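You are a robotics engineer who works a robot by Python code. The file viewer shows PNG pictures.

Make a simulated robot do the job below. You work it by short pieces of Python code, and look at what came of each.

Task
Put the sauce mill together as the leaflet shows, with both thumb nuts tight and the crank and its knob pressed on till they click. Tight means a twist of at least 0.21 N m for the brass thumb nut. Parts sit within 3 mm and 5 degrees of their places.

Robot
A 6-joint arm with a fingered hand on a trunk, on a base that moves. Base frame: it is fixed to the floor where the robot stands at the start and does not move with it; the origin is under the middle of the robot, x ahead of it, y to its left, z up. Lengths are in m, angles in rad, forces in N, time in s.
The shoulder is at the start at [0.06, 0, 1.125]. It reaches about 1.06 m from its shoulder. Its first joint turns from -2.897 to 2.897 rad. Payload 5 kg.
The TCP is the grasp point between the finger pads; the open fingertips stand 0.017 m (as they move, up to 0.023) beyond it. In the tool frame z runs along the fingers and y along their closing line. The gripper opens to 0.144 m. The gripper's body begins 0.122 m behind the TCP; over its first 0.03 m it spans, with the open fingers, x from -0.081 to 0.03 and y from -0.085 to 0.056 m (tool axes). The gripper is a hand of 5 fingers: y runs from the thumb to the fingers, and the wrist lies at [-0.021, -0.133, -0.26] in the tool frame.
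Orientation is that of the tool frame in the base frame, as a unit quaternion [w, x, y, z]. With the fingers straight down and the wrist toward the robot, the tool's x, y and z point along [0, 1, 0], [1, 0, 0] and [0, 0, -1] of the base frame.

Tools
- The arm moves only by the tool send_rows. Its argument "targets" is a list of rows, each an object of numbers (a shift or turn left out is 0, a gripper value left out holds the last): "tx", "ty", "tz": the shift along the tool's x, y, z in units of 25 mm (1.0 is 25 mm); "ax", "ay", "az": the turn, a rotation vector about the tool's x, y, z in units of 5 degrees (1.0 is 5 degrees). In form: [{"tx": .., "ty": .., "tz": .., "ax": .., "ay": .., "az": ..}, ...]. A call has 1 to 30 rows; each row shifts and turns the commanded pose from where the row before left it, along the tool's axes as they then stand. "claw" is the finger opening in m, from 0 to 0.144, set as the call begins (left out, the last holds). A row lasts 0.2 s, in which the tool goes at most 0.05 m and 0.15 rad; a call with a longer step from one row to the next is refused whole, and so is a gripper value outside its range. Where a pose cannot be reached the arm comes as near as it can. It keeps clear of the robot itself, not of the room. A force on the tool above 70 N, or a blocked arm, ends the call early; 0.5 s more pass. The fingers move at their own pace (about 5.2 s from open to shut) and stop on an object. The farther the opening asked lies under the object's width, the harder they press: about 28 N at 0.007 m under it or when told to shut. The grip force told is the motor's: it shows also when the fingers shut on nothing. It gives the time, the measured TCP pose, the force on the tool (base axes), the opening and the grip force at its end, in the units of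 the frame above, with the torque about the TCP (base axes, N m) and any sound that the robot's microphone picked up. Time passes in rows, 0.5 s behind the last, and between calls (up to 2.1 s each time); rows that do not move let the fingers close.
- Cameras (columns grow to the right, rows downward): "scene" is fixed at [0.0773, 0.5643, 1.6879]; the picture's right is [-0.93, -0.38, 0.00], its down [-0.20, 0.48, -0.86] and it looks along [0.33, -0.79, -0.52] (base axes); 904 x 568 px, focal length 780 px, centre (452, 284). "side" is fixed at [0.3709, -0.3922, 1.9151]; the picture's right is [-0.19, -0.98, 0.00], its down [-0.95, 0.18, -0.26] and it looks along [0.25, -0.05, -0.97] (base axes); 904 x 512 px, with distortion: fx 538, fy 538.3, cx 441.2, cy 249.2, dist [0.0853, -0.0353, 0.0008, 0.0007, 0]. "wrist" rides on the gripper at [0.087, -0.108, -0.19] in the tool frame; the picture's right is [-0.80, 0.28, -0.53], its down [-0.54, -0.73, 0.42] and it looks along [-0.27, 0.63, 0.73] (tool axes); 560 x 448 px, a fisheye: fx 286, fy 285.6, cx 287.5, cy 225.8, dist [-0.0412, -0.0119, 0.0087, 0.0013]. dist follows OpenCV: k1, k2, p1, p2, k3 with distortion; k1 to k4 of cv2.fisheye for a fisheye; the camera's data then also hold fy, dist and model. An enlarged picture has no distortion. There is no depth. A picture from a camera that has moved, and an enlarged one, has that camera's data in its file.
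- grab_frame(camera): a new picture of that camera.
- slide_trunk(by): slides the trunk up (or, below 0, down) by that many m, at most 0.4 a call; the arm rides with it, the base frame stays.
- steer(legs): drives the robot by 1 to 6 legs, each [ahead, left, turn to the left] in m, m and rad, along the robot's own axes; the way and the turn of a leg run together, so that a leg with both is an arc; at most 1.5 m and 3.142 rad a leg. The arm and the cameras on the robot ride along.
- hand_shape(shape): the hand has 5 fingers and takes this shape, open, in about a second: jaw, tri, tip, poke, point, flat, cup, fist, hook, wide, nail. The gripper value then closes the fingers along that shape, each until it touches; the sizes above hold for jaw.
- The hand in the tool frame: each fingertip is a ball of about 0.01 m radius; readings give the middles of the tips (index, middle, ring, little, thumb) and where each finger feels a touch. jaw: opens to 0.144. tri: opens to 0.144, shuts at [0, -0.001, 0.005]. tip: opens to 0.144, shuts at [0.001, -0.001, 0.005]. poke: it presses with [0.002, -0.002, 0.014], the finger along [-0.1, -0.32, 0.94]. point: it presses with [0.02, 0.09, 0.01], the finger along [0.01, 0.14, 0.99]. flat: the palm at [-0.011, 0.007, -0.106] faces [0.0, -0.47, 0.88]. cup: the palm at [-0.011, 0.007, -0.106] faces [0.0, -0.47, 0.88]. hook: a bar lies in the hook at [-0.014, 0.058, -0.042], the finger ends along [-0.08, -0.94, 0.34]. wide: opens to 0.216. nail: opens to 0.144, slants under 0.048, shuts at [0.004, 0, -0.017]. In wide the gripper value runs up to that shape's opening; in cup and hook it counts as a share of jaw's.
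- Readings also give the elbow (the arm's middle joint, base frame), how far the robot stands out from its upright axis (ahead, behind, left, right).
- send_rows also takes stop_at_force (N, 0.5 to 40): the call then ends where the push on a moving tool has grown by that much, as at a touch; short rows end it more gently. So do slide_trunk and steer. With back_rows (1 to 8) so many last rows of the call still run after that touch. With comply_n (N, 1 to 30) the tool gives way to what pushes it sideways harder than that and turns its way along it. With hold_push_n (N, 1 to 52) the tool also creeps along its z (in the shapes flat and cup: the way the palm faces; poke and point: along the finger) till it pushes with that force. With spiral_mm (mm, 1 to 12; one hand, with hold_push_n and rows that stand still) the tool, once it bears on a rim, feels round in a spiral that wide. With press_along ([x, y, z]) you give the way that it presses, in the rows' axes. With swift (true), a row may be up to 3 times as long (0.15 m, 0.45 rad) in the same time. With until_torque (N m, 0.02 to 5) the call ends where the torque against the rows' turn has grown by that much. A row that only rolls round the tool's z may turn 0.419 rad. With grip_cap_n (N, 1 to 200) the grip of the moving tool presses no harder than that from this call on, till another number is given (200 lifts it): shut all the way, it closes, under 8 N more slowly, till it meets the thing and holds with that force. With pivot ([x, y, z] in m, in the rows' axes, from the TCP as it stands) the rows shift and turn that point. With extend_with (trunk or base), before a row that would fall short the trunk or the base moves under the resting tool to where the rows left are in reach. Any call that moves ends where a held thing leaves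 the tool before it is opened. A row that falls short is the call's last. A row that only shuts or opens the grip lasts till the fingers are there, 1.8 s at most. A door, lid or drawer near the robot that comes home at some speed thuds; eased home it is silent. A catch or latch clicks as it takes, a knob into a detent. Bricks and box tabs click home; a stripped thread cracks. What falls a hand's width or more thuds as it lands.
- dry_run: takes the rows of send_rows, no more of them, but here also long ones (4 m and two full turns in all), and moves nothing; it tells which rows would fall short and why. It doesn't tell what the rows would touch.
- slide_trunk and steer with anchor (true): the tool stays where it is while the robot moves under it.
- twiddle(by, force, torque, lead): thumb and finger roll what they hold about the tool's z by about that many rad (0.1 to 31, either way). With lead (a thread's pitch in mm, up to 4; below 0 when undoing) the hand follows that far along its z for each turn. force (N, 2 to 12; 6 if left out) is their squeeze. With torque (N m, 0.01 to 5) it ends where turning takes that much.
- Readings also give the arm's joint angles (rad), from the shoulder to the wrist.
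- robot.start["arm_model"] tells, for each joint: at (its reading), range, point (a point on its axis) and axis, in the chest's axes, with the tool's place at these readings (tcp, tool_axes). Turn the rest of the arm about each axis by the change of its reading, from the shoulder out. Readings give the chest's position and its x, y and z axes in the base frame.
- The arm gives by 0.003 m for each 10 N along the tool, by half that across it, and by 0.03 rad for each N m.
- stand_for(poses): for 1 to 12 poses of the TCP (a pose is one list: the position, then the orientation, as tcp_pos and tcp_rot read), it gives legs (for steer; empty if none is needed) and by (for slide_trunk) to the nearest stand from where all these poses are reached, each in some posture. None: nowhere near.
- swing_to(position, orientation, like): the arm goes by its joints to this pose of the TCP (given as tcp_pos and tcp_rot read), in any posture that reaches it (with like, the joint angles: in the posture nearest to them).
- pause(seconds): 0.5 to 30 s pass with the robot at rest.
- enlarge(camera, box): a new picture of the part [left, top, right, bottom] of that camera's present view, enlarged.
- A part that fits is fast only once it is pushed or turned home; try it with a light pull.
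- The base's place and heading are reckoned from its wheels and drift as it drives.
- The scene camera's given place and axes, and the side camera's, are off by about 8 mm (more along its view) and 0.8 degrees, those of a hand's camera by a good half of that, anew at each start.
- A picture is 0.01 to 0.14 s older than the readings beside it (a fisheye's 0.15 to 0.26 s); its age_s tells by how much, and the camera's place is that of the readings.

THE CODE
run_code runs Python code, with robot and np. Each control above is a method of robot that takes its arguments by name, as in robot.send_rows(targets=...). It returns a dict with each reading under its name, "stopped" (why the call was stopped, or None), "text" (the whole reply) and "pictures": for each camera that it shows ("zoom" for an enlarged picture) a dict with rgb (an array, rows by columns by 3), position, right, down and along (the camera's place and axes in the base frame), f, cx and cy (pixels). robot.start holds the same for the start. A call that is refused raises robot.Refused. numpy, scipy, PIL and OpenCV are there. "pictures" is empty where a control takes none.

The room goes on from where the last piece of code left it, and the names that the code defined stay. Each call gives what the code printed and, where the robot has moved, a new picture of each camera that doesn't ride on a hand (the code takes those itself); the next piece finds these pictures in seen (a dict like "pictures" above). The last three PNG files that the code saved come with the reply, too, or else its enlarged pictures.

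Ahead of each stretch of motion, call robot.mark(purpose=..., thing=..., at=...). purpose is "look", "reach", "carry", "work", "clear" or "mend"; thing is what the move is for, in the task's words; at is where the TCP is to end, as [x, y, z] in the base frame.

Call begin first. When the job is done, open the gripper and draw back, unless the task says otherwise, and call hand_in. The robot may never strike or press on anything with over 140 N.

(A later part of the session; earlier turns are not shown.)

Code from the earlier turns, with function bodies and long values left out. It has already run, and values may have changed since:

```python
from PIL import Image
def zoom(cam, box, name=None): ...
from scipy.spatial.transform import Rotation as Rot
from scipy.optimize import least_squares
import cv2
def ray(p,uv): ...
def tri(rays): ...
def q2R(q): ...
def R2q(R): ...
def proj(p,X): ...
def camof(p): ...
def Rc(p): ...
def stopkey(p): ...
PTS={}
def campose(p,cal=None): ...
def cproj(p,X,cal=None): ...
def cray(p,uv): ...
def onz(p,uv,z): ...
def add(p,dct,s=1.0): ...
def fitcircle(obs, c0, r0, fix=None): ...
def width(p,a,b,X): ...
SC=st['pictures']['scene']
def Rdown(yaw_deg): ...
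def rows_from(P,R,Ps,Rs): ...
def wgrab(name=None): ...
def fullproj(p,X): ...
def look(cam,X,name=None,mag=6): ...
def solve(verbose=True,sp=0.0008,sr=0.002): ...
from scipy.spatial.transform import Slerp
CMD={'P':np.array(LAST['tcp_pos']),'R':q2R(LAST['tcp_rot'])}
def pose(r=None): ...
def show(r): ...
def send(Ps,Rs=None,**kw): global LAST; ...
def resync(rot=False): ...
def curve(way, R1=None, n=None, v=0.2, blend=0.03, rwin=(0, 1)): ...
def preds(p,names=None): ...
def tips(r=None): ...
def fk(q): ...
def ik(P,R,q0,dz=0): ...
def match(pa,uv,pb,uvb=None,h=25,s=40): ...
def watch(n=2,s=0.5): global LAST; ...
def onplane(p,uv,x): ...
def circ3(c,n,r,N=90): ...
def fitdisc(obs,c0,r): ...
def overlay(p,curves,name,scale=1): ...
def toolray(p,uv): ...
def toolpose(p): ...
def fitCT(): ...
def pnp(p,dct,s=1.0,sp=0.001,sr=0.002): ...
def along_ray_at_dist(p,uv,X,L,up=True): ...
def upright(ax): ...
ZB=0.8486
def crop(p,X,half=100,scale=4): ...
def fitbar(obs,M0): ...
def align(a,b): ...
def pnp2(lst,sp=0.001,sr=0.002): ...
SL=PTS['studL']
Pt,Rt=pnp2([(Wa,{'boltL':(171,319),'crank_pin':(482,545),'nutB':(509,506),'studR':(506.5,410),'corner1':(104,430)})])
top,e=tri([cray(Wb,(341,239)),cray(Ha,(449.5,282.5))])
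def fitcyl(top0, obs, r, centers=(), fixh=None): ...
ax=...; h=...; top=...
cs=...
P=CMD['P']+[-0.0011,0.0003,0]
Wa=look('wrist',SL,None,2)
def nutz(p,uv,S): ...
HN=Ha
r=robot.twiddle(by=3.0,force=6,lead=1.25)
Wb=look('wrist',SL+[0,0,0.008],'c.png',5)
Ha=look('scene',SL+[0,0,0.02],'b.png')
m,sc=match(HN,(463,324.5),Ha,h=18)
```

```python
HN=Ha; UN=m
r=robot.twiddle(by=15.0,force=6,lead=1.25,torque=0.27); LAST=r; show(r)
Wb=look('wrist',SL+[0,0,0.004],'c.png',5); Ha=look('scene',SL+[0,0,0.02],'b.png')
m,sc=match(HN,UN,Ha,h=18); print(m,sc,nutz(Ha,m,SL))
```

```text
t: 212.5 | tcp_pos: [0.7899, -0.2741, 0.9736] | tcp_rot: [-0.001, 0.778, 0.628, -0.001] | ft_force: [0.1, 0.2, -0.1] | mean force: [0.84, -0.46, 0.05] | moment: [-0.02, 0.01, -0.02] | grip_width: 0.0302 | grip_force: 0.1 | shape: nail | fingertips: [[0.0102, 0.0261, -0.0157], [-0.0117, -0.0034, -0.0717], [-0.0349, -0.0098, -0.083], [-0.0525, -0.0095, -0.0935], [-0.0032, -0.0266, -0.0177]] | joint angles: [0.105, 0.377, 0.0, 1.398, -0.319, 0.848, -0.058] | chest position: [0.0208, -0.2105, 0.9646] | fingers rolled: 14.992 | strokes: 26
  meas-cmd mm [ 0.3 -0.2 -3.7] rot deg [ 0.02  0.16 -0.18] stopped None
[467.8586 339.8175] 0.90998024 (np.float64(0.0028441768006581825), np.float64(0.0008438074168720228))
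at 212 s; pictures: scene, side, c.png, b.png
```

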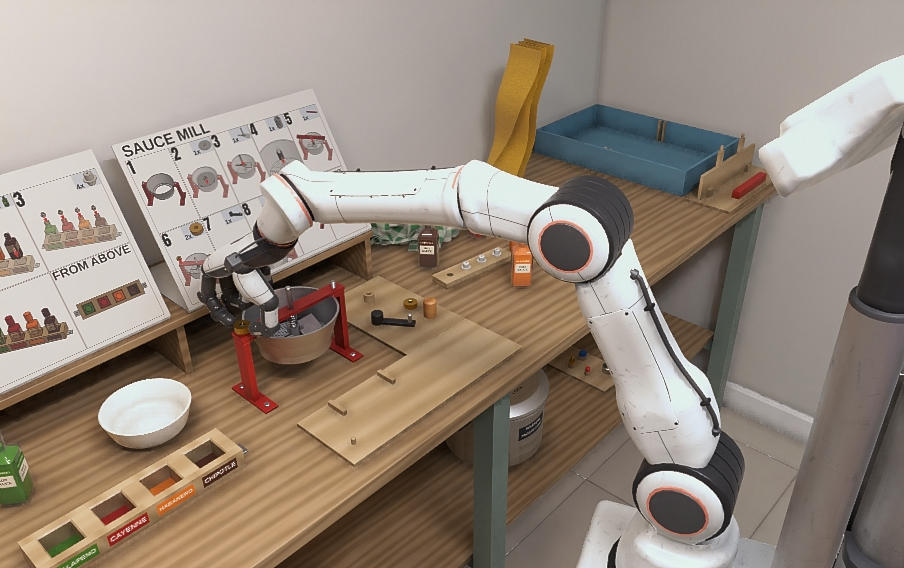

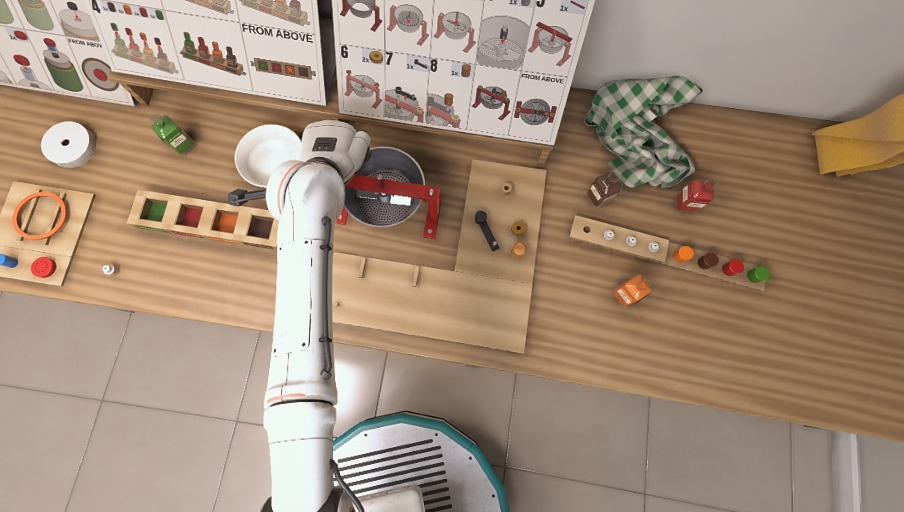

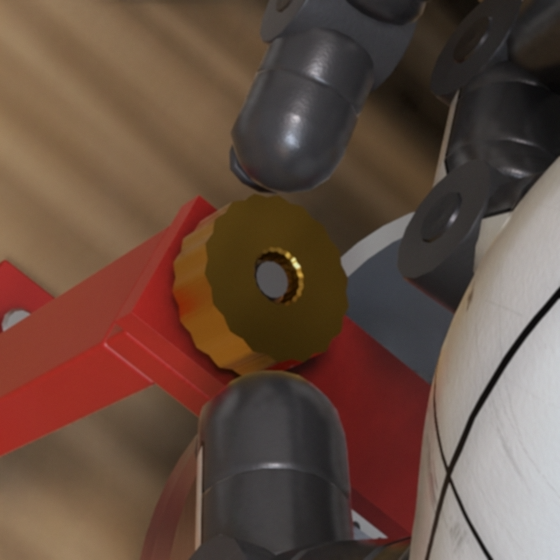

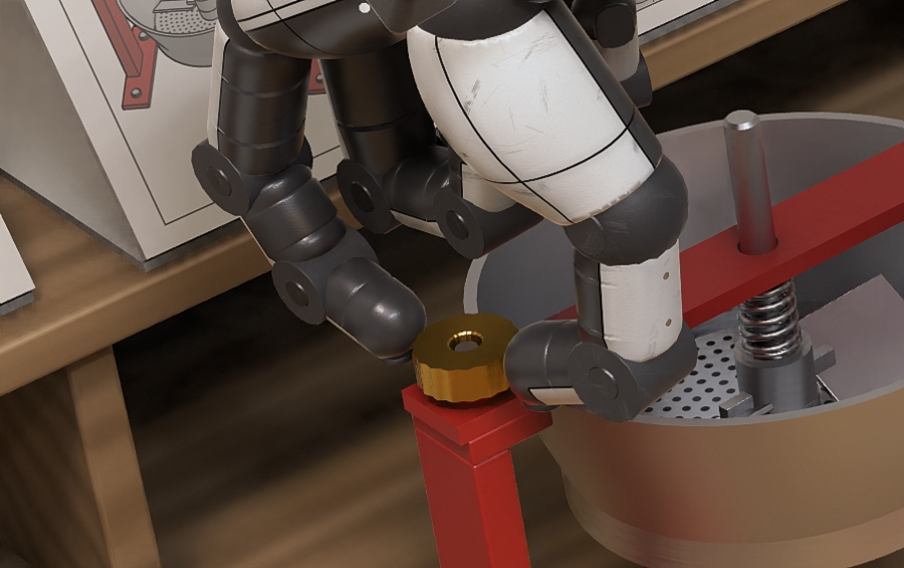

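```python
Pt,Rt=pnp2([(Wb,{tuple(SL+[0,0,0.0028]):(279,275)})]); print(Pt,Rt.T@(SL+[0,0,0.0028]-Pt))
HN=Ha; UN=m
r=robot.twiddle(by=6.0,force=8,lead=1.25,torque=0.27); LAST=r; show(r)
Wb=look('wrist',SL+[0,0,0.004],'c.png',5); Ha=look('scene',SL+[0,0,0.02],'b.png')
m,sc=match(HN,UN,Ha,h=18); print(m,sc,nutz(Ha,m,SL))
```

```text
pnp [ 0.0003  0.0009 -0.0004  0.0007 -0.0001  0.0004] err [-0.1 -0.1]
[ 0.7893 -0.2738  0.9733] [ 0.0033 -0.0009 -0.0176]
t: 256.1 | tcp_pos: [0.7936, -0.275, 0.9816] | tcp_rot: [-0.007, 0.612, 0.791, 0.009] | ft_force: [0.3, 0.3, 0.8] | mean force: [-0.29, -0.87, 0.0] | moment: [-0.02, -0.02, -0.01] | grip_width: 0.0314 | grip_force: 0.0 | shape: nail | fingertips: [[0.0029, 0.0258, -0.0152], [-0.011, -0.0065, -0.0672], [-0.0353, -0.0108, -0.0806], [-0.0513, -0.0124, -0.0886], [0.0019, -0.0273, -0.0179]] | joint angles: [0.213, 0.457, 0.0, 1.265, 0.117, 1.011, -0.894] | chest position: [0.021, -0.2099, 0.9641] | fingers rolled: 6.004 | strokes: 6
  meas-cmd mm [ 4.  -1.1  4.3] rot deg [ 1.28 -0.3  26.54] stopped None
[468.923  339.6535] 0.8254228 (np.float64(0.002836070979629679), np.float64(0.0011202430529725423))
at 256 s; pictures: scene, side, c.png, b.png
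```

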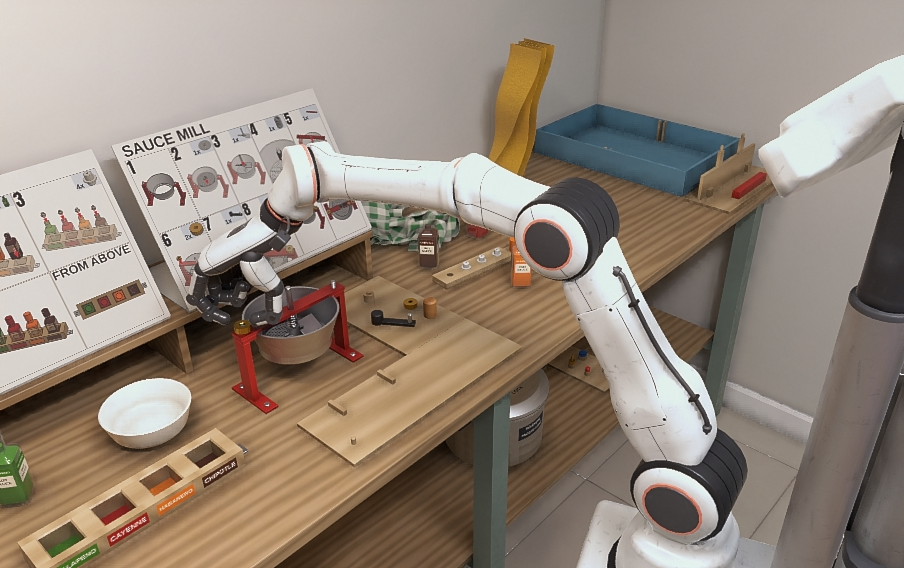

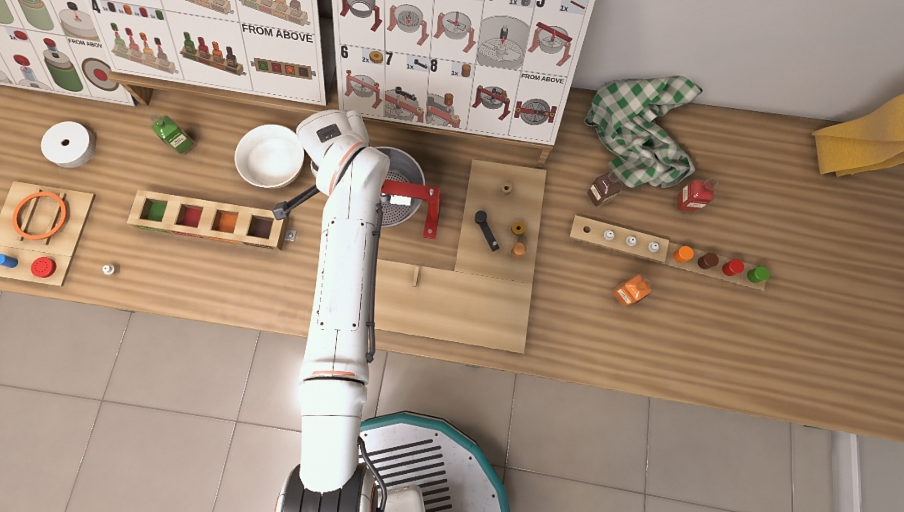

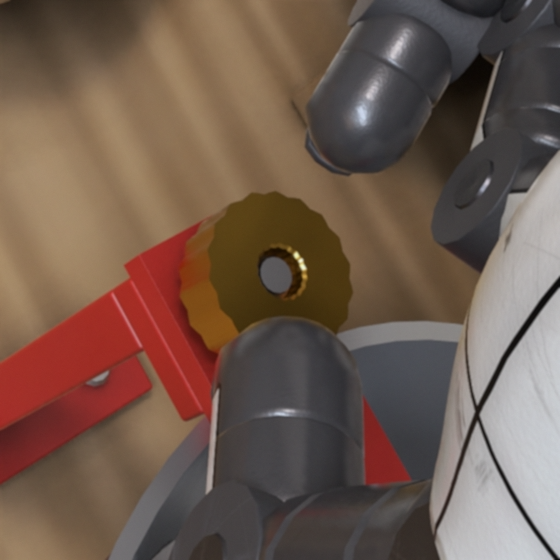

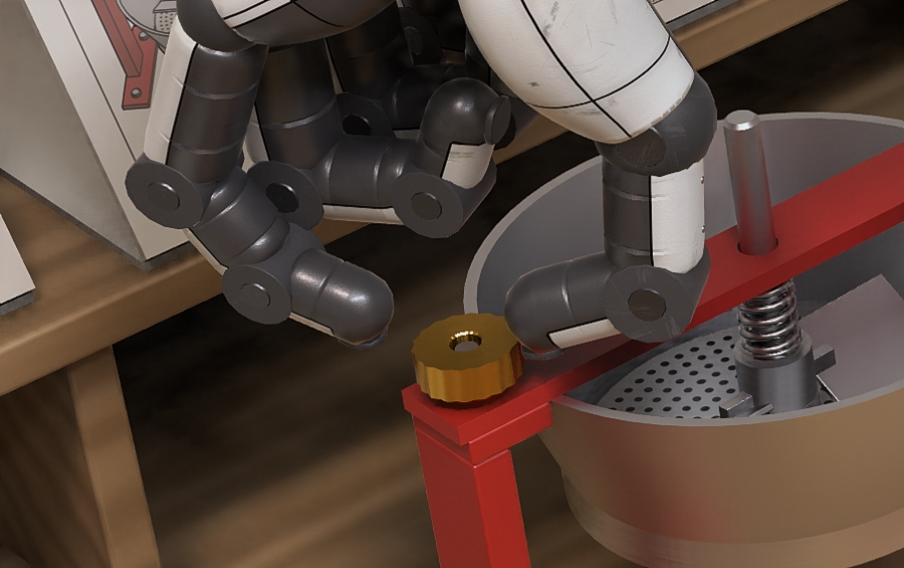

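```python
NL=SL+[0,0,0.0028]
Pt,Rt=pnp2([(Wb,{tuple(NL):(282.5,271.5)})]); print(Pt,Rt.T@(NL-Pt),pose()[0])
Rm=pose()[1]; CMD['R']=Slerp([0,1],Rot.from_matrix([Rm,Rt]))(0.5).as_matrix(); CMD['P']=Pt.copy()
R1=Rdown(-13); GNUT=np.array([0.0036,-0.0012,0])
tgt=NL-R1@GNUT; tgt[2]=0.9700
robot.mark(purpose='mend',thing='first thumb nut',at=list(map(float,tgt)))
Ps,Rs=curve([tgt+[0,0,0.010]],R1,n=6)
Ps+= [tgt+[0,0,z] for z in (0.007,0.003,0.0)]; Rs+=[R1]*3
r=send(Ps,Rs,claw=0.035)
Wa=look('wrist',SL,'a.png',2); Wb=look('wrist',SL+[0,0,0.004],'c.png',5); Ha=look('scene',SL+[0,0,0.02],'b.png'); print(preds(Wa),cproj(Wb,NL))
```

```text
pnp [-0.0001  0.0007 -0.0003  0.0005  0.0002  0.0003] err [-0.1 -0. ]
[ 0.7939 -0.2731  0.9837] [ 0.0039 -0.0039 -0.0072] [ 0.7936 -0.275   0.9816]
t: 258.2 | tcp_pos: [0.7905, -0.275, 0.9698] | tcp_rot: [0.0, 0.781, 0.624, 0.002] | ft_force: [1.1, -0.1, 0.7] | moment: [0.01, -0.01, 0.0] | grip_width: 0.034 | grip_force: 0.1 | shape: nail | fingertips: [[0.003, 0.0275, -0.0159], [-0.011, -0.0065, -0.0672], [-0.0363, -0.0097, -0.0789], [-0.052, -0.0121, -0.0879], [0.0031, -0.0292, -0.0178]] | joint angles: [0.103, 0.379, 0.0, 1.408, -0.33, 0.827, -0.03] | joints allow a turn about the tool's z of: [1.396, -1.396] | chest position: [0.0209, -0.2098, 0.9641]
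  meas-cmd mm [ 1.  -0.8 -0.2] rot deg [ 0.14 -0.18  0.25] stopped None
{'boltL': (141, 337), 'boltR': (336, 471), 'corner1': (71, 460), 'corner3': (513, 398), 'crank_hub': (448, 477), 'nutA': (117, 556), 'nutB': (500, 533), 'studL': (272, 240), 'studR': (507, 430), 'hub': (325, 354), 'shaft': (444, 337)} [272.2459 269.1067]
at 258 s; pictures: scene, side, a.png, c.png, b.png
```

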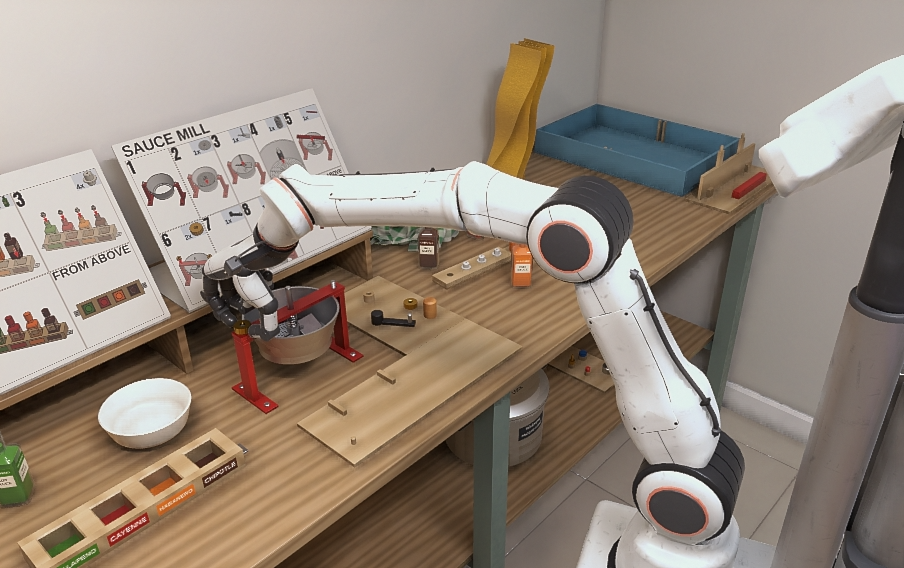

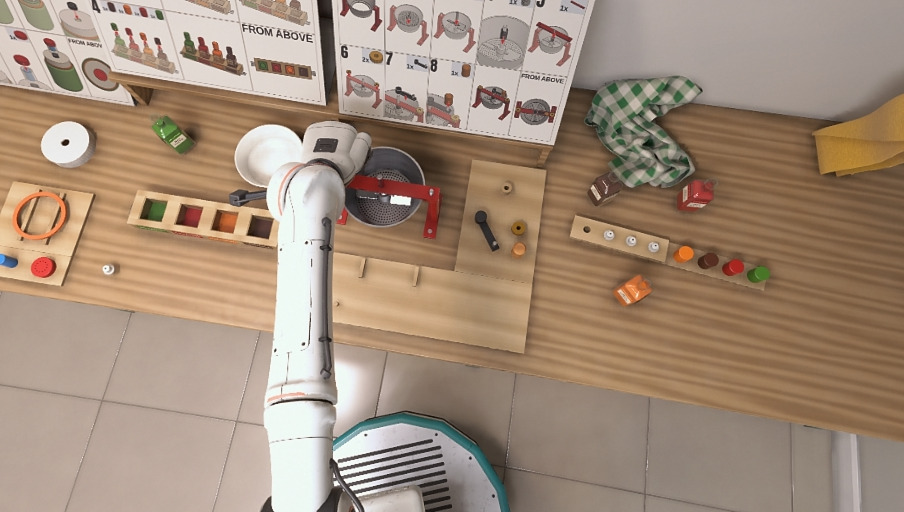

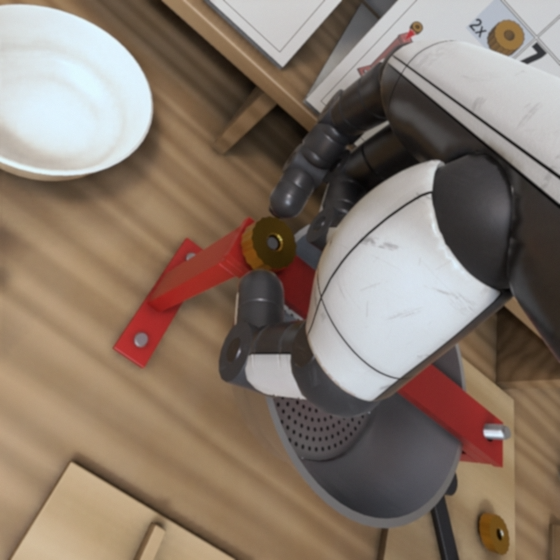

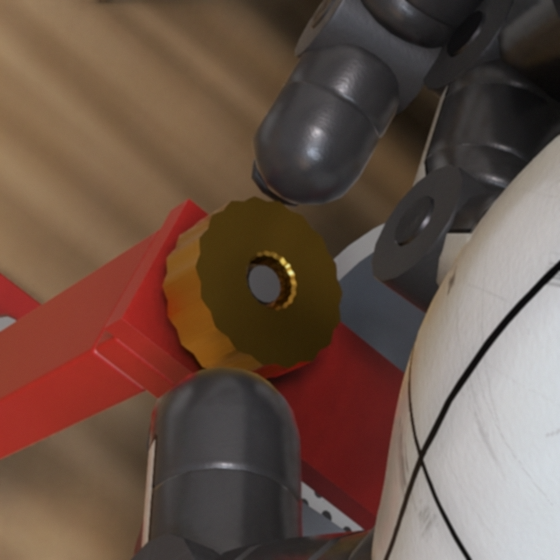

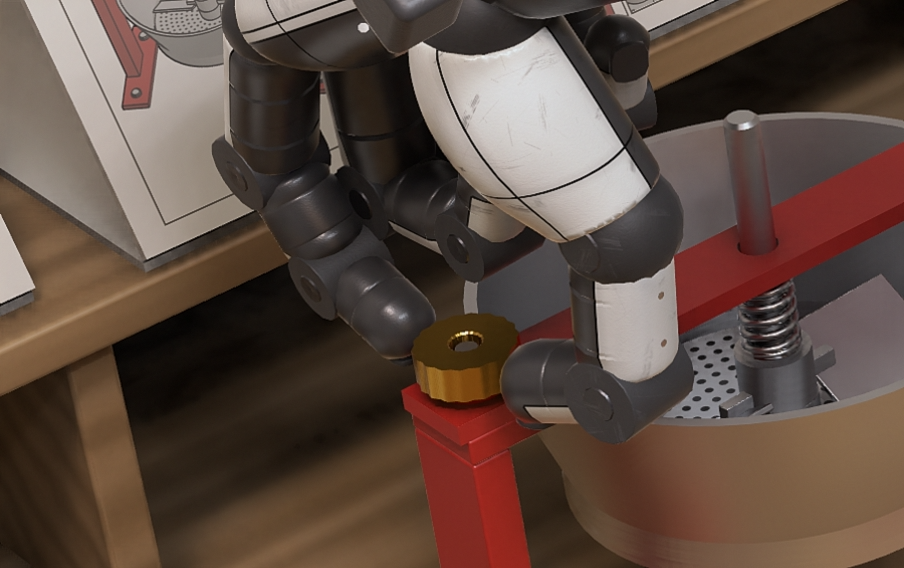

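```python
Pt,Rt=pnp2([(Wa,{'boltL':(141,340),'nutB':(499,534.5),'studR':(507,433),'corner1':(71,461)}),(Wb,{tuple(NL):(272.5,279.5)})]); b=Rt.T@(NL-Pt); print(Pt,b)
Hgrip0=Ha
CMD['P']=Pt.copy(); tgt=CMD['P']+CMD['R']@[b[0]-GNUT[0],b[1]-GNUT[1],0]; tgt[2]=0.9703
robot.mark(purpose='work',thing='first thumb nut',at=list(map(float,tgt)))
r=send([tgt]*5,claw=0.0,grip_cap_n=18)
def twist(S,n=3):
    out=[]
    for i in range(n):
        watch(1); P,R=pose(); F=np.array(LAST['mean force']); Mz=LAST['moment'][2]+np.cross(P-S,F)[2]; out.append(Mz)
    print('twist about the stud',np.round(out,3),round(float(np.mean(out)),3)); return np.mean(out)
twist(SL,2)
Wb=look('wrist',SL+[0,0,0.004],'c.png',5); Ha=look('scene',SL+[0,0,0.02],'b.png')
```

```text
pnp [ 0.0011  0.0007  0.0008 -0.0005  0.0004  0.0014] err [ 0.4 -0.6  0.2  0.3 -0.2 -0.6  0.1  1.3 -0.1 -0.4]
[ 0.7904 -0.2749  0.9706] [ 0.0041 -0.0022 -0.0203]
t: 259.7 | tcp_pos: [0.7906, -0.2744, 0.9672] | tcp_rot: [-0.002, 0.783, 0.622, 0.0] | ft_force: [1.1, -0.4, 0.8] | mean force: [0.63, -0.79, 0.08] | moment: [0.03, 0.14, -0.1] | grip_width: 0.0214 | grip_force: 18.3 | shape: nail | fingertips: [[0.0044, 0.0198, -0.0161], [-0.012, -0.0064, -0.0756], [-0.0351, -0.0087, -0.0864], [-0.0513, -0.0099, -0.0949], [0.0031, -0.024, -0.0182]] | touch: [[0.0038, 0.0131, -0.016], -, -, -, [-0.0008, -0.0148, -0.0109]] | joint angles: [0.101, 0.379, 0.0, 1.407, -0.333, 0.836, -0.028] | joints allow a turn about the tool's z of: [1.396, -1.396] | chest position: [0.0211, -0.2099, 0.9641]
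  meas-cmd mm [ 1.  -0.1 -3.1] rot deg [ 0.18  0.14 -0.07] stopped None
260.2 [0.7905, -0.2742, 0.9672] w 0.0209 gf 18.1 [0.0044, 0.0198, -0.0161] [0.0031, -0.024, -0.0182] mid [-0.0126, -0.0057, -0.0816] touch [[0.0037, 0.0119, -0.0157], None, None, None, [-0.0007, -0.0153, -0.0105]] F [1.66, -1.81, 0.07] [0.01, 0.12, -0.09] 
260.7 [0.7905, -0.2742, 0.9672] w 0.0209 gf 17.9 [0.0044, 0.0198, -0.0161] [0.0031, -0.024, -0.0182] mid [-0.0121, -0.0031, -0.084] touch [[0.0039, 0.0125, -0.0159], None, None, None, [-0.0012, -0.0155, -0.0109]] F [2.12, -1.22, -0.32] [0.05, 0.1, -0.1] 
twist about the stud [-0.086 -0.094] -0.09
at 261 s; pictures: scene, side, c.png, b.png
```

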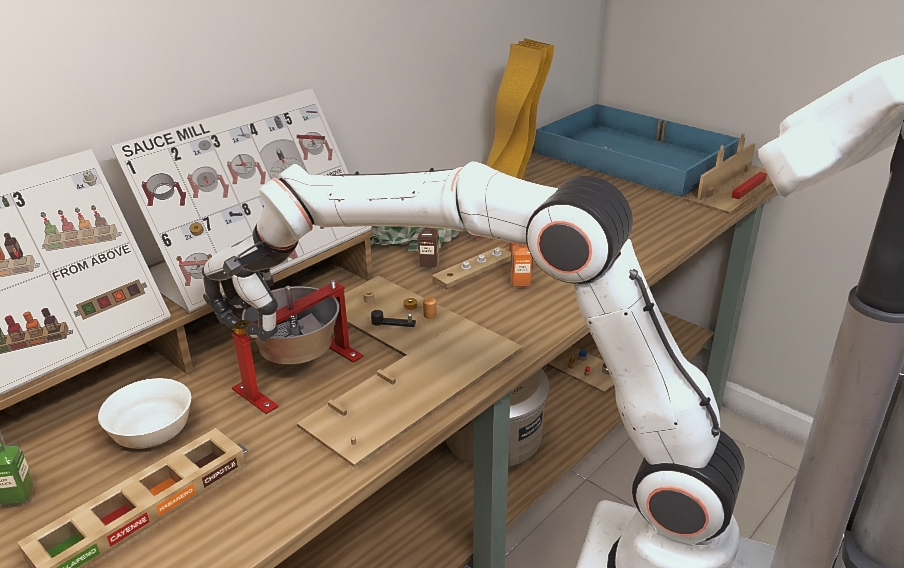

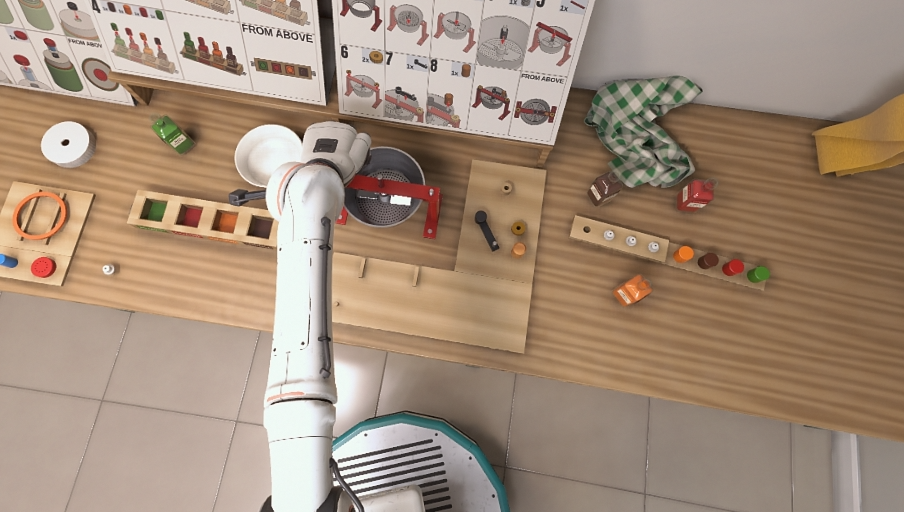

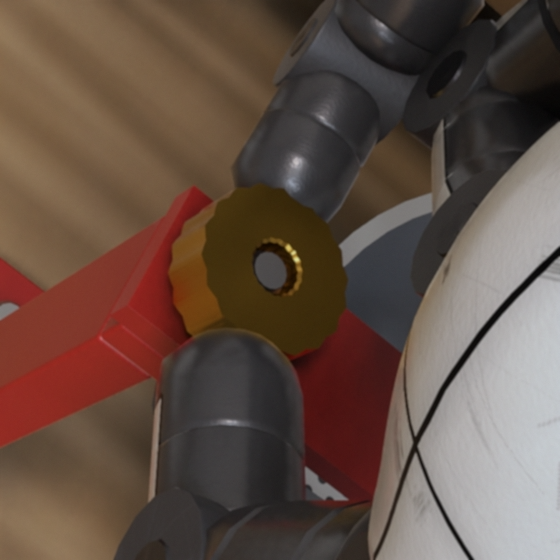

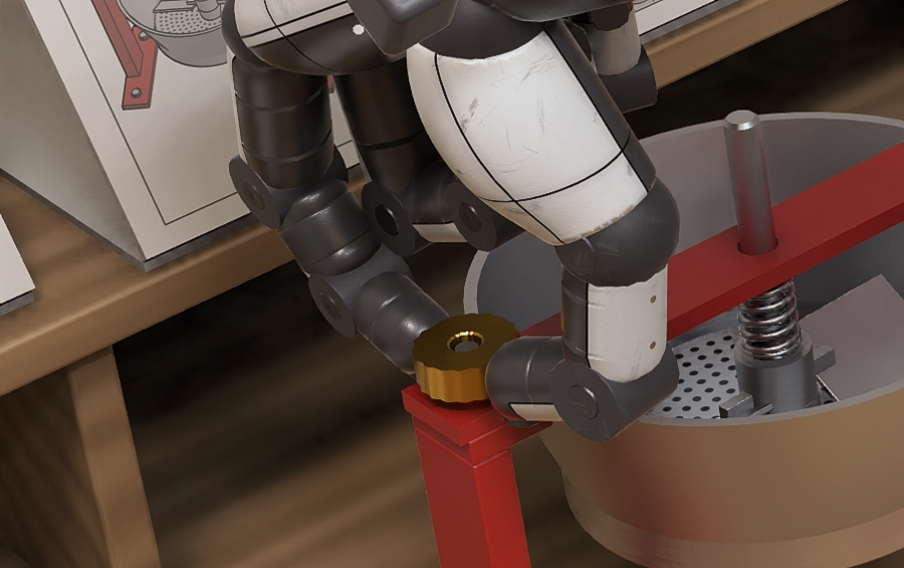

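```python
def turn(S,deg,step=1.5,dz=0.0,**kw):
    n=int(np.ceil(abs(deg)/step)); P,R=CMD['P'].copy(),CMD['R']; Ps=[];Rs=[]
    for i in range(1,n+1):
        Q=Rot.from_euler('z',-deg*i/n,degrees=True).as_matrix(); c=np.r_[S[:2],P[2]]
        Ps.append(c+Q@(P-c)+[0,0,dz*i/n]); Rs.append(Q@R)
    r=send(Ps,Rs,**kw)
    if r['stopped']:
        Pm,Rm=pose(); a=np.degrees(Rot.from_matrix(Rm@R.T).as_rotvec()[2]); Q=Rot.from_euler('z',a,degrees=True).as_matrix()
        CMD['P']=c+Q@(P-c)+[0,0,dz*a/-deg]; CMD['R']=Q@R; print('turned',a)
    return r
def knurl(p,top,r0=0.0125,r1=0.0152):
    # phase of the 18 ribs round the nut's top edge, in degrees of the base frame
    th=np.radians(np.arange(0,360,0.5)); rr=np.linspace(r0,r1,28)
    X=top+np.stack([np.outer(rr,np.cos(th)),np.outer(rr,np.sin(th)),np.zeros((len(rr),len(th)))],-1)
    uv=(cproj(p,X)-0.5).astype(np.float32); return cv2.remap(np.ascontiguousarray(p['rgb']),uv[...,0],uv[...,1],cv2.INTER_CUBIC)
def side_strip(p,top,a0=80,a1=190):
    th=np.radians(np.arange(a0,a1,0.125)); zz=np.linspace(0,-0.011,50)
    X=top+np.stack([0.014*np.outer(np.ones(50),np.cos(th)),0.014*np.outer(np.ones(50),np.sin(th)),np.outer(zz,np.ones(len(th)))],-1)
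    uv=(cproj(p,X)-0.5).astype(np.float32); return cv2.remap(np.ascontiguousarray(p['rgb']),uv[...,0],uv[...,1],cv2.INTER_CUBIC)
STR=[side_strip(Hgrip0,NL),side_strip(Ha,NL)]
r=turn(SL,12,until_torque=0.33)
twist(SL,2)
Wb=look('wrist',SL+[0,0,0.004],'c.png',5); Ha=look('scene',SL+[0,0,0.02],'b.png'); STR.append(side_strip(Ha,NL)); Image.fromarray(np.vstack(STR)).save('a.png')
```

```text
t: 262.5 | tcp_pos: [0.789, -0.2744, 0.9687] | tcp_rot: [0.0, 0.842, 0.54, -0.001] | ft_force: [4.7, -1.4, -0.3] | moment: [0.06, 0.04, 0.18] | grip_width: 0.0205 | grip_force: 18.4 | shape: nail | fingertips: [[0.004, 0.0189, -0.0161], [-0.0121, -0.0031, -0.084], [-0.0362, -0.0069, -0.0925], [-0.0525, -0.007, -0.1007], [0.0, -0.0229, -0.0192]] | touch: [[0.0033, 0.0134, -0.0156], -, -, -, [0.0018, -0.014, -0.018]] | joint angles: [0.052, 0.386, 0.0, 1.4, -0.564, 0.902, 0.307] | joints allow a turn about the tool's z of: [1.222, -1.571] | chest position: [0.0214, -0.2098, 0.9641]
  meas-cmd mm [ 0.2 -0.1 -1.6] rot deg [-0.06  0.1   0.35] stopped None
263.0 [0.7889, -0.2744, 0.9687] w 0.0205 gf 18.0 [0.004, 0.0189, -0.0161] [0.0016, -0.0236, -0.019] mid [-0.0121, -0.0031, -0.084] touch [[0.003, 0.0127, -0.0165], None, None, None, [0.0018, -0.0141, -0.0179]] F [4.92, -1.16, -0.09] [0.03, 0.03, 0.15] 
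263.5 [0.7889, -0.2744, 0.9687] w 0.0205 gf 18.0 [0.0046, 0.0199, -0.0157] [0.0016, -0.0236, -0.019] mid [-0.0121, -0.0031, -0.084] touch [[0.003, 0.012, -0.0167], None, None, None, [0.0016, -0.0141, -0.0179]] F [4.78, -1.9, 0.04] [0.0, 0.03, 0.15] 
twist about the stud [0.17  0.169] 0.17
at 264 s; pictures: scene, side, c.png, b.png, a.png
```

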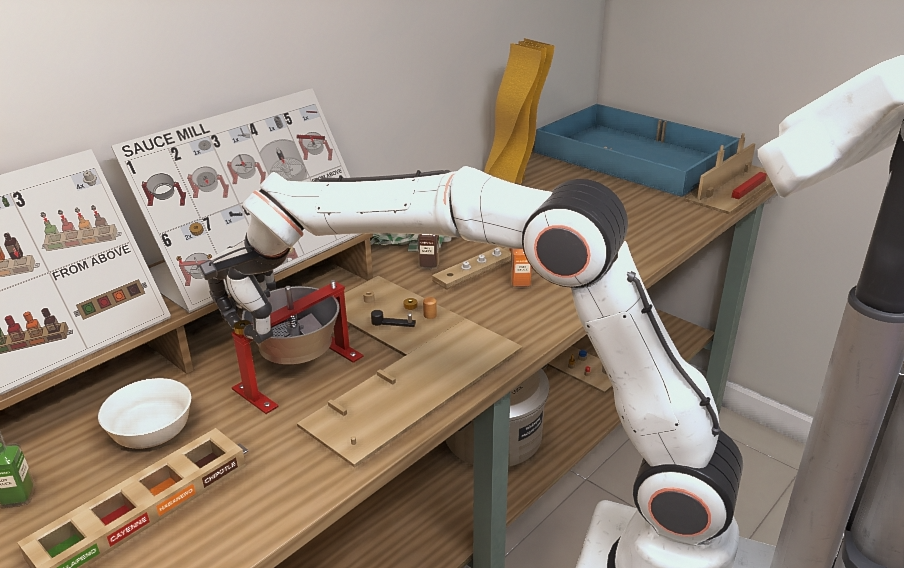

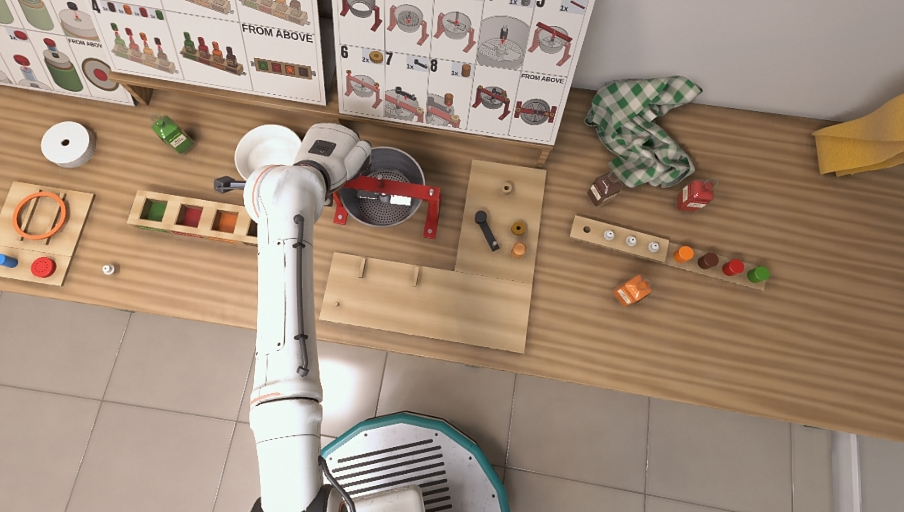

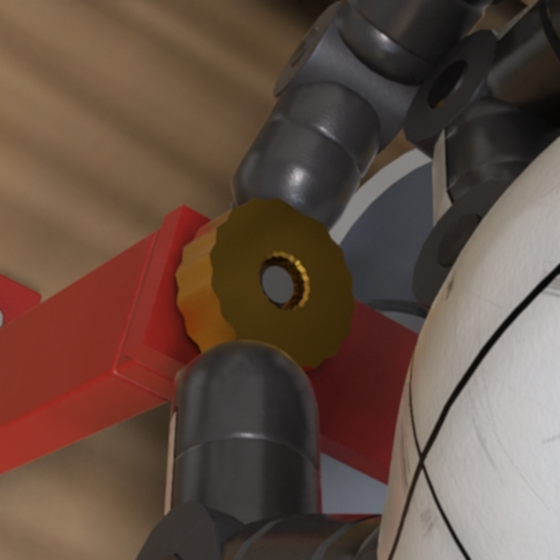

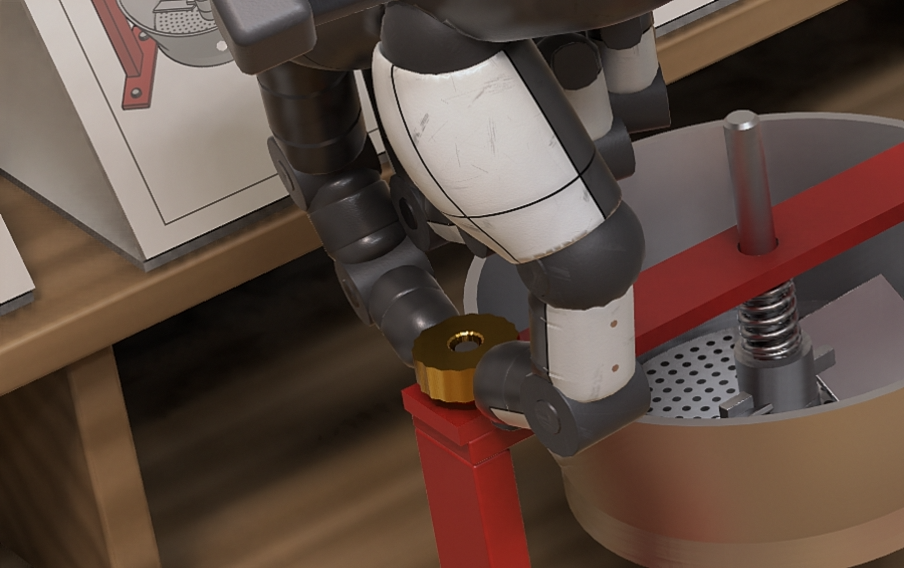

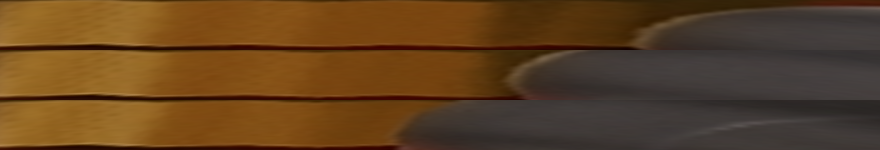

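```python
r=turn(SL,7,step=1.2,until_torque=0.14)
twist(SL,3)
Wb=look('wrist',SL+[0,0,0.004],'c.png',5); Ha=look('scene',SL+[0,0,0.02],'b.png'); STR.append(side_strip(Ha,NL)); Image.fromarray(np.vstack(STR)).save('a.png')
```

```text
t: 265.8 | tcp_pos: [0.789, -0.2743, 0.9691] | tcp_rot: [0.0, 0.871, 0.49, 0.001] | ft_force: [3.0, -0.6, 0.6] | moment: [0.02, 0.02, 0.33] | grip_width: 0.0206 | grip_force: 18.0 | shape: nail | fingertips: [[0.0046, 0.0199, -0.0157], [-0.0121, -0.0031, -0.084], [-0.0362, -0.0069, -0.0925], [-0.0525, -0.007, -0.1007], [0.0026, -0.0232, -0.0181]] | touch: [[0.0024, 0.0132, -0.0146], -, -, -, [0.0031, -0.0146, -0.0173]] | joint angles: [0.026, 0.398, 0.0, 1.381, -0.674, 0.967, 0.468] | joints allow a turn about the tool's z of: [1.222, -1.745] | chest position: [0.0211, -0.2098, 0.9641]
  meas-cmd mm [ 0.7 -0.1 -1.2] rot deg [ 0.06 -0.1   0.72] stopped None
266.3 [0.789, -0.2743, 0.9691] w 0.0206 gf 18.8 [0.0046, 0.0199, -0.0157] [0.0026, -0.0232, -0.0181] mid [-0.0121, -0.0031, -0.084] touch [[0.0018, 0.0131, -0.0152], None, None, None, [0.0024, -0.016, -0.0187]] F [3.3, -0.51, 0.34] [0.03, 0.01, 0.29] 
266.8 [0.789, -0.2743, 0.9691] w 0.0206 gf 17.8 [0.0046, 0.0199, -0.0157] [0.0026, -0.0232, -0.0181] mid [-0.0121, -0.0031, -0.084] touch [[0.0021, 0.0135, -0.0142], None, None, None, [0.0029, -0.0146, -0.0183]] F [3.2, -0.24, 0.03] [-0.01, 0.0, 0.3] 
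267.3 [0.7896, -0.2717, 0.9689] w 0.0206 gf 18.1 [0.0046, 0.0199, -0.0157] [0.0041, -0.0231, -0.0177] mid [-0.0121, -0.0031, -0.084] touch [[0.0018, 0.0135, -0.0148], None, None, None, [0.0067, -0.0157, -0.0134]] F [4.47, 1.43, 0.19] [-0.04, 0.12, 0.3] 
twist about the stud [0.303 0.312 0.306] 0.307
at 267 s; pictures: scene, side, c.png, b.png, a.png
```

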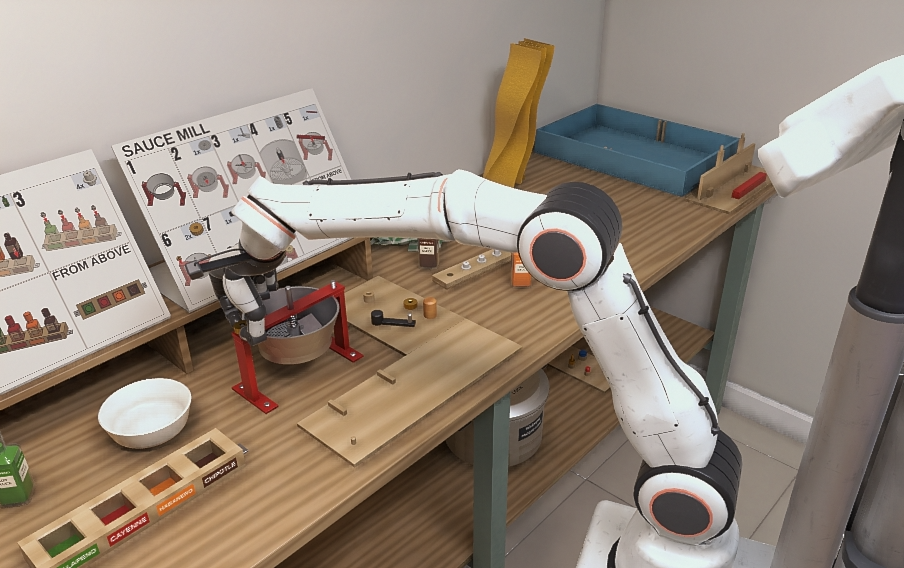

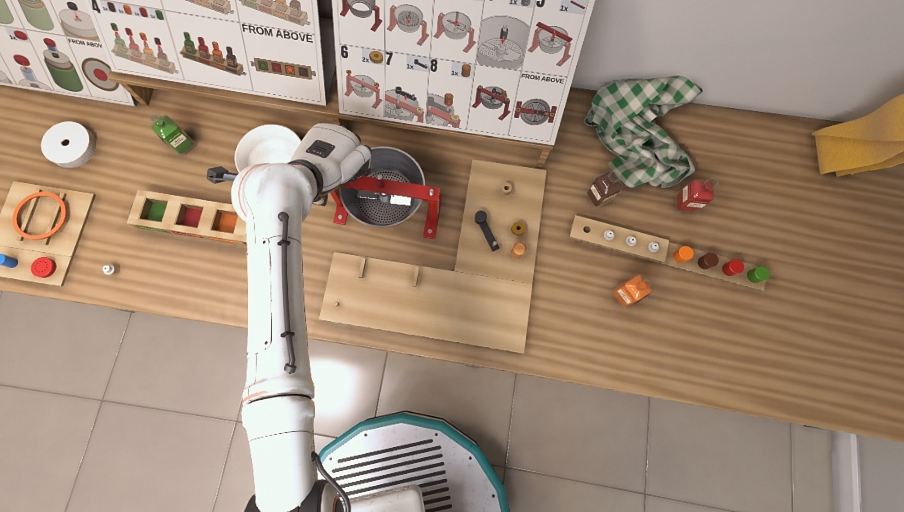

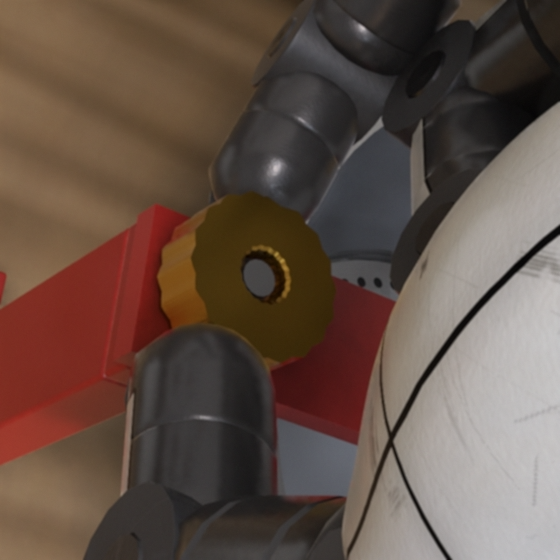

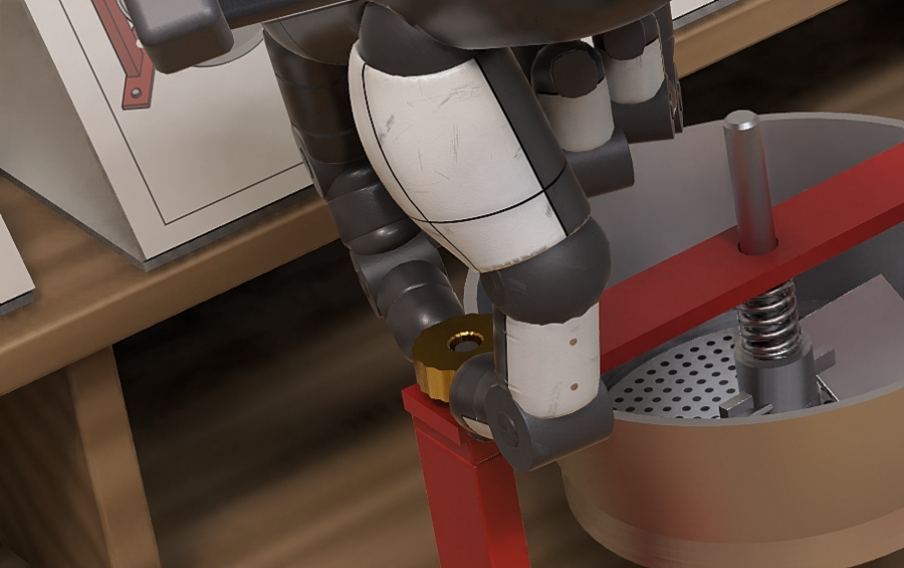

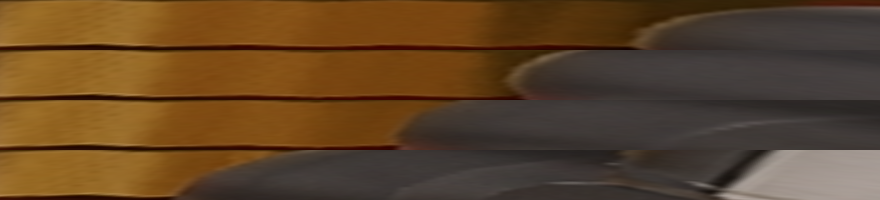

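```python
P=CMD['P'].copy()
robot.mark(purpose='clear',thing='first thumb nut',at=[float(P[0]),float(P[1]),1.02])
r=send([P],claw=0.038)
NB=PTS['nutB']; R1=Rdown(25)
tgt=np.r_[NB[:2],ZB+0.0125+0.006]-R1@np.array([0.0036,-0.001,-0.0167])
print('knob in tool',R1.T@(PTS['knob_top']-tgt),'bottle',onz(SC,(429,262),0.84),onz(SC,(521,282),0.84))
robot.mark(purpose='reach',thing='second thumb nut',at=list(map(float,tgt-[0,0,0.006])))
Ps,Rs=curve([np.r_[P[:2],1.045],np.r_[0.70,-0.45,1.04],np.r_[tgt[:2],0.97],tgt],R1,blend=[0.04,0.08,0.06],n=22,rwin=(0.15,0.8))
print(robot.dry_run(targets=rows_from(CMD['P'],CMD['R'],Ps,Rs))['text'][:60]); print(np.round(Ps[2:16],3)); print(ik(tgt,R1,np.array([0.8,0.5,0,1.5,0.8,0.8,-1.8])))
```

```text
t: 269.7 | tcp_pos: [0.7899, -0.2715, 0.9689] | tcp_rot: [-0.001, 0.87, 0.493, -0.003] | ft_force: [-0.2, 0.6, 0.7] | mean force: [0.48, 0.1, -0.06] | moment: [-0.02, 0.01, -0.04] | grip_width: 0.038 | grip_force: 0.0 | shape: nail | fingertips: [[0.0019, 0.0294, -0.0161], [-0.0121, -0.0046, -0.0682], [-0.0353, -0.0093, -0.0815], [-0.052, -0.0112, -0.0888], [0.0032, -0.0298, -0.018]] | joint angles: [0.024, 0.405, 0.0, 1.37, -0.674, 0.977, 0.454] | joints allow a turn about the tool's z of: [1.222, -1.745] | chest position: [0.0209, -0.2098, 0.9641]
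  meas-cmd mm [ 1.6  2.7 -1.4] rot deg [-0.07  0.36  1.08] stopped None
knob in tool [ 0.0342 -0.039  -0.0336] bottle [ 0.7024 -0.8117  0.84  ] [ 0.4859 -0.8022  0.84  ]
every row is in reach
fingertips at the last pose, as now be
[[ 0.788 -0.274  0.998]
 [ 0.788 -0.275  1.018]
 [ 0.782 -0.287  1.038]
 [ 0.77  -0.31   1.044]
 [ 0.756 -0.338  1.043]
 [ 0.741 -0.368  1.042]
 [ 0.726 -0.4    1.041]
 [ 0.711 -0.433  1.036]
 [ 0.699 -0.467  1.029]
 [ 0.688 -0.501  1.018]
 [ 0.679 -0.534  1.005]
 [ 0.671 -0.565  0.992]
 [ 0.665 -0.593  0.974]
 [ 0.66  -0.61   0.949]]
(array([ 0.8095,  0.7458,  0.    ,  1.1321,  0.3085,  1.3339, -1.8763]), np.float64(9.724458667825987e-08))
at 270 s; pictures: scene, side
```

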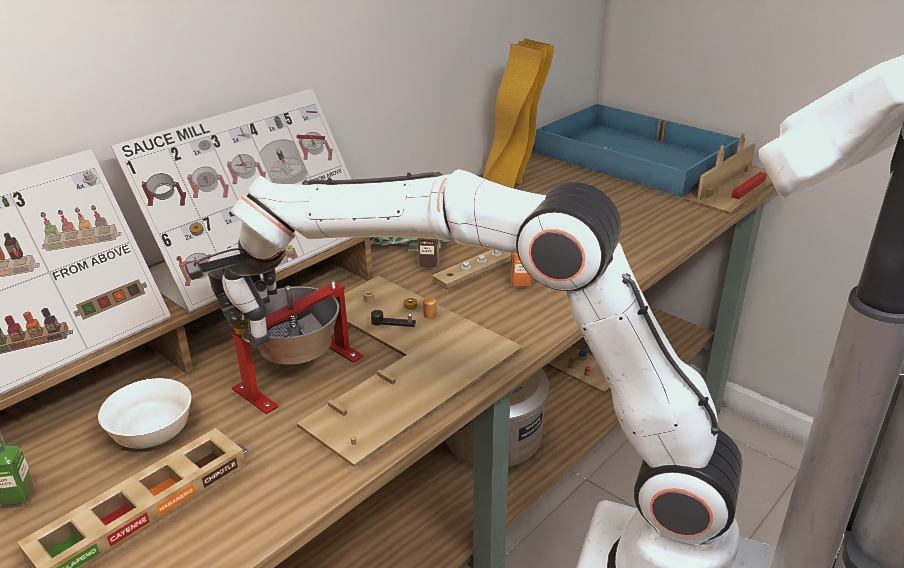

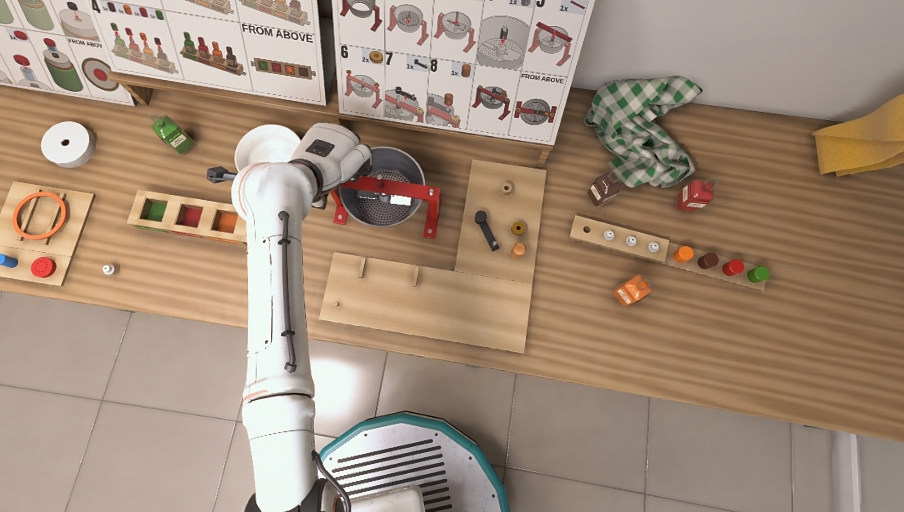

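```python
Pm,Rm=pose(); CMD['P']=Pm+[-0.0003,0,0.0012]; CMD['R']=Slerp([0,1],Rot.from_matrix([CMD['R'],Rm]))(0.85).as_matrix(); P=CMD['P']
tgt2=tgt+[0,0,0.004]
Ps,Rs=curve([np.r_[P[:2],1.045],np.r_[0.70,-0.45,1.04],np.r_[tgt[:2],0.97],tgt2],R1,blend=[0.04,0.08,0.06],n=22,rwin=(0.15,0.8))
r=send(Ps,Rs)
Wa=look('wrist',NB,'a.png',1.7); Wb=look('wrist',NB,'c.png',6); Ha=look('scene',NB+[0,0,0.03],'b.png')
print(preds(Wa),preds(Wb),[cproj(Wb,t) for t in tips()],[cproj(Ha,t) for t in tips()])
```

```text
t: 275.1 | tcp_pos: [0.6516, -0.6173, 0.8519] | tcp_rot: [0.001, 0.545, 0.838, 0.0] | ft_force: [-0.1, 0.9, 0.1] | moment: [-0.01, 0.0, 0.02] | grip_width: 0.038 | grip_force: 0.1 | shape: nail | fingertips: [[0.0019, 0.0294, -0.0161], [-0.013, -0.0048, -0.0671], [-0.0353, -0.0105, -0.0792], [-0.0513, -0.0111, -0.0876], [0.0032, -0.0298, -0.018]] | joint angles: [0.813, 0.714, 0.0, 1.182, 0.325, 1.302, -1.869] | joints allow a turn about the tool's z of: [0.873, -0.524] | chest position: [0.0212, -0.2118, 0.963]
  meas-cmd mm [-6.9  0.2 -2.5] rot deg [-0.06 -0.1  -1.08] stopped None
{'boltR': (151, 43), 'corner3': (380, 239), 'crank_hub': (246, 130), 'crank_pin': (204, 177), 'hole': (363, 416), 'knob_top': (232, 248), 'nutB': (269, 229), 'shaft_top': (411, 113)} {'knob_top': (82, 374), 'nutB': (282, 272)} [array([340.5361, 116.7115]), array([222.0179, 485.2225])] [array([385.7371, 355.482 ]), array([566.1628, 348.1823])]
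at 275 s; pictures: scene, side, a.png, c.png, b.png
```

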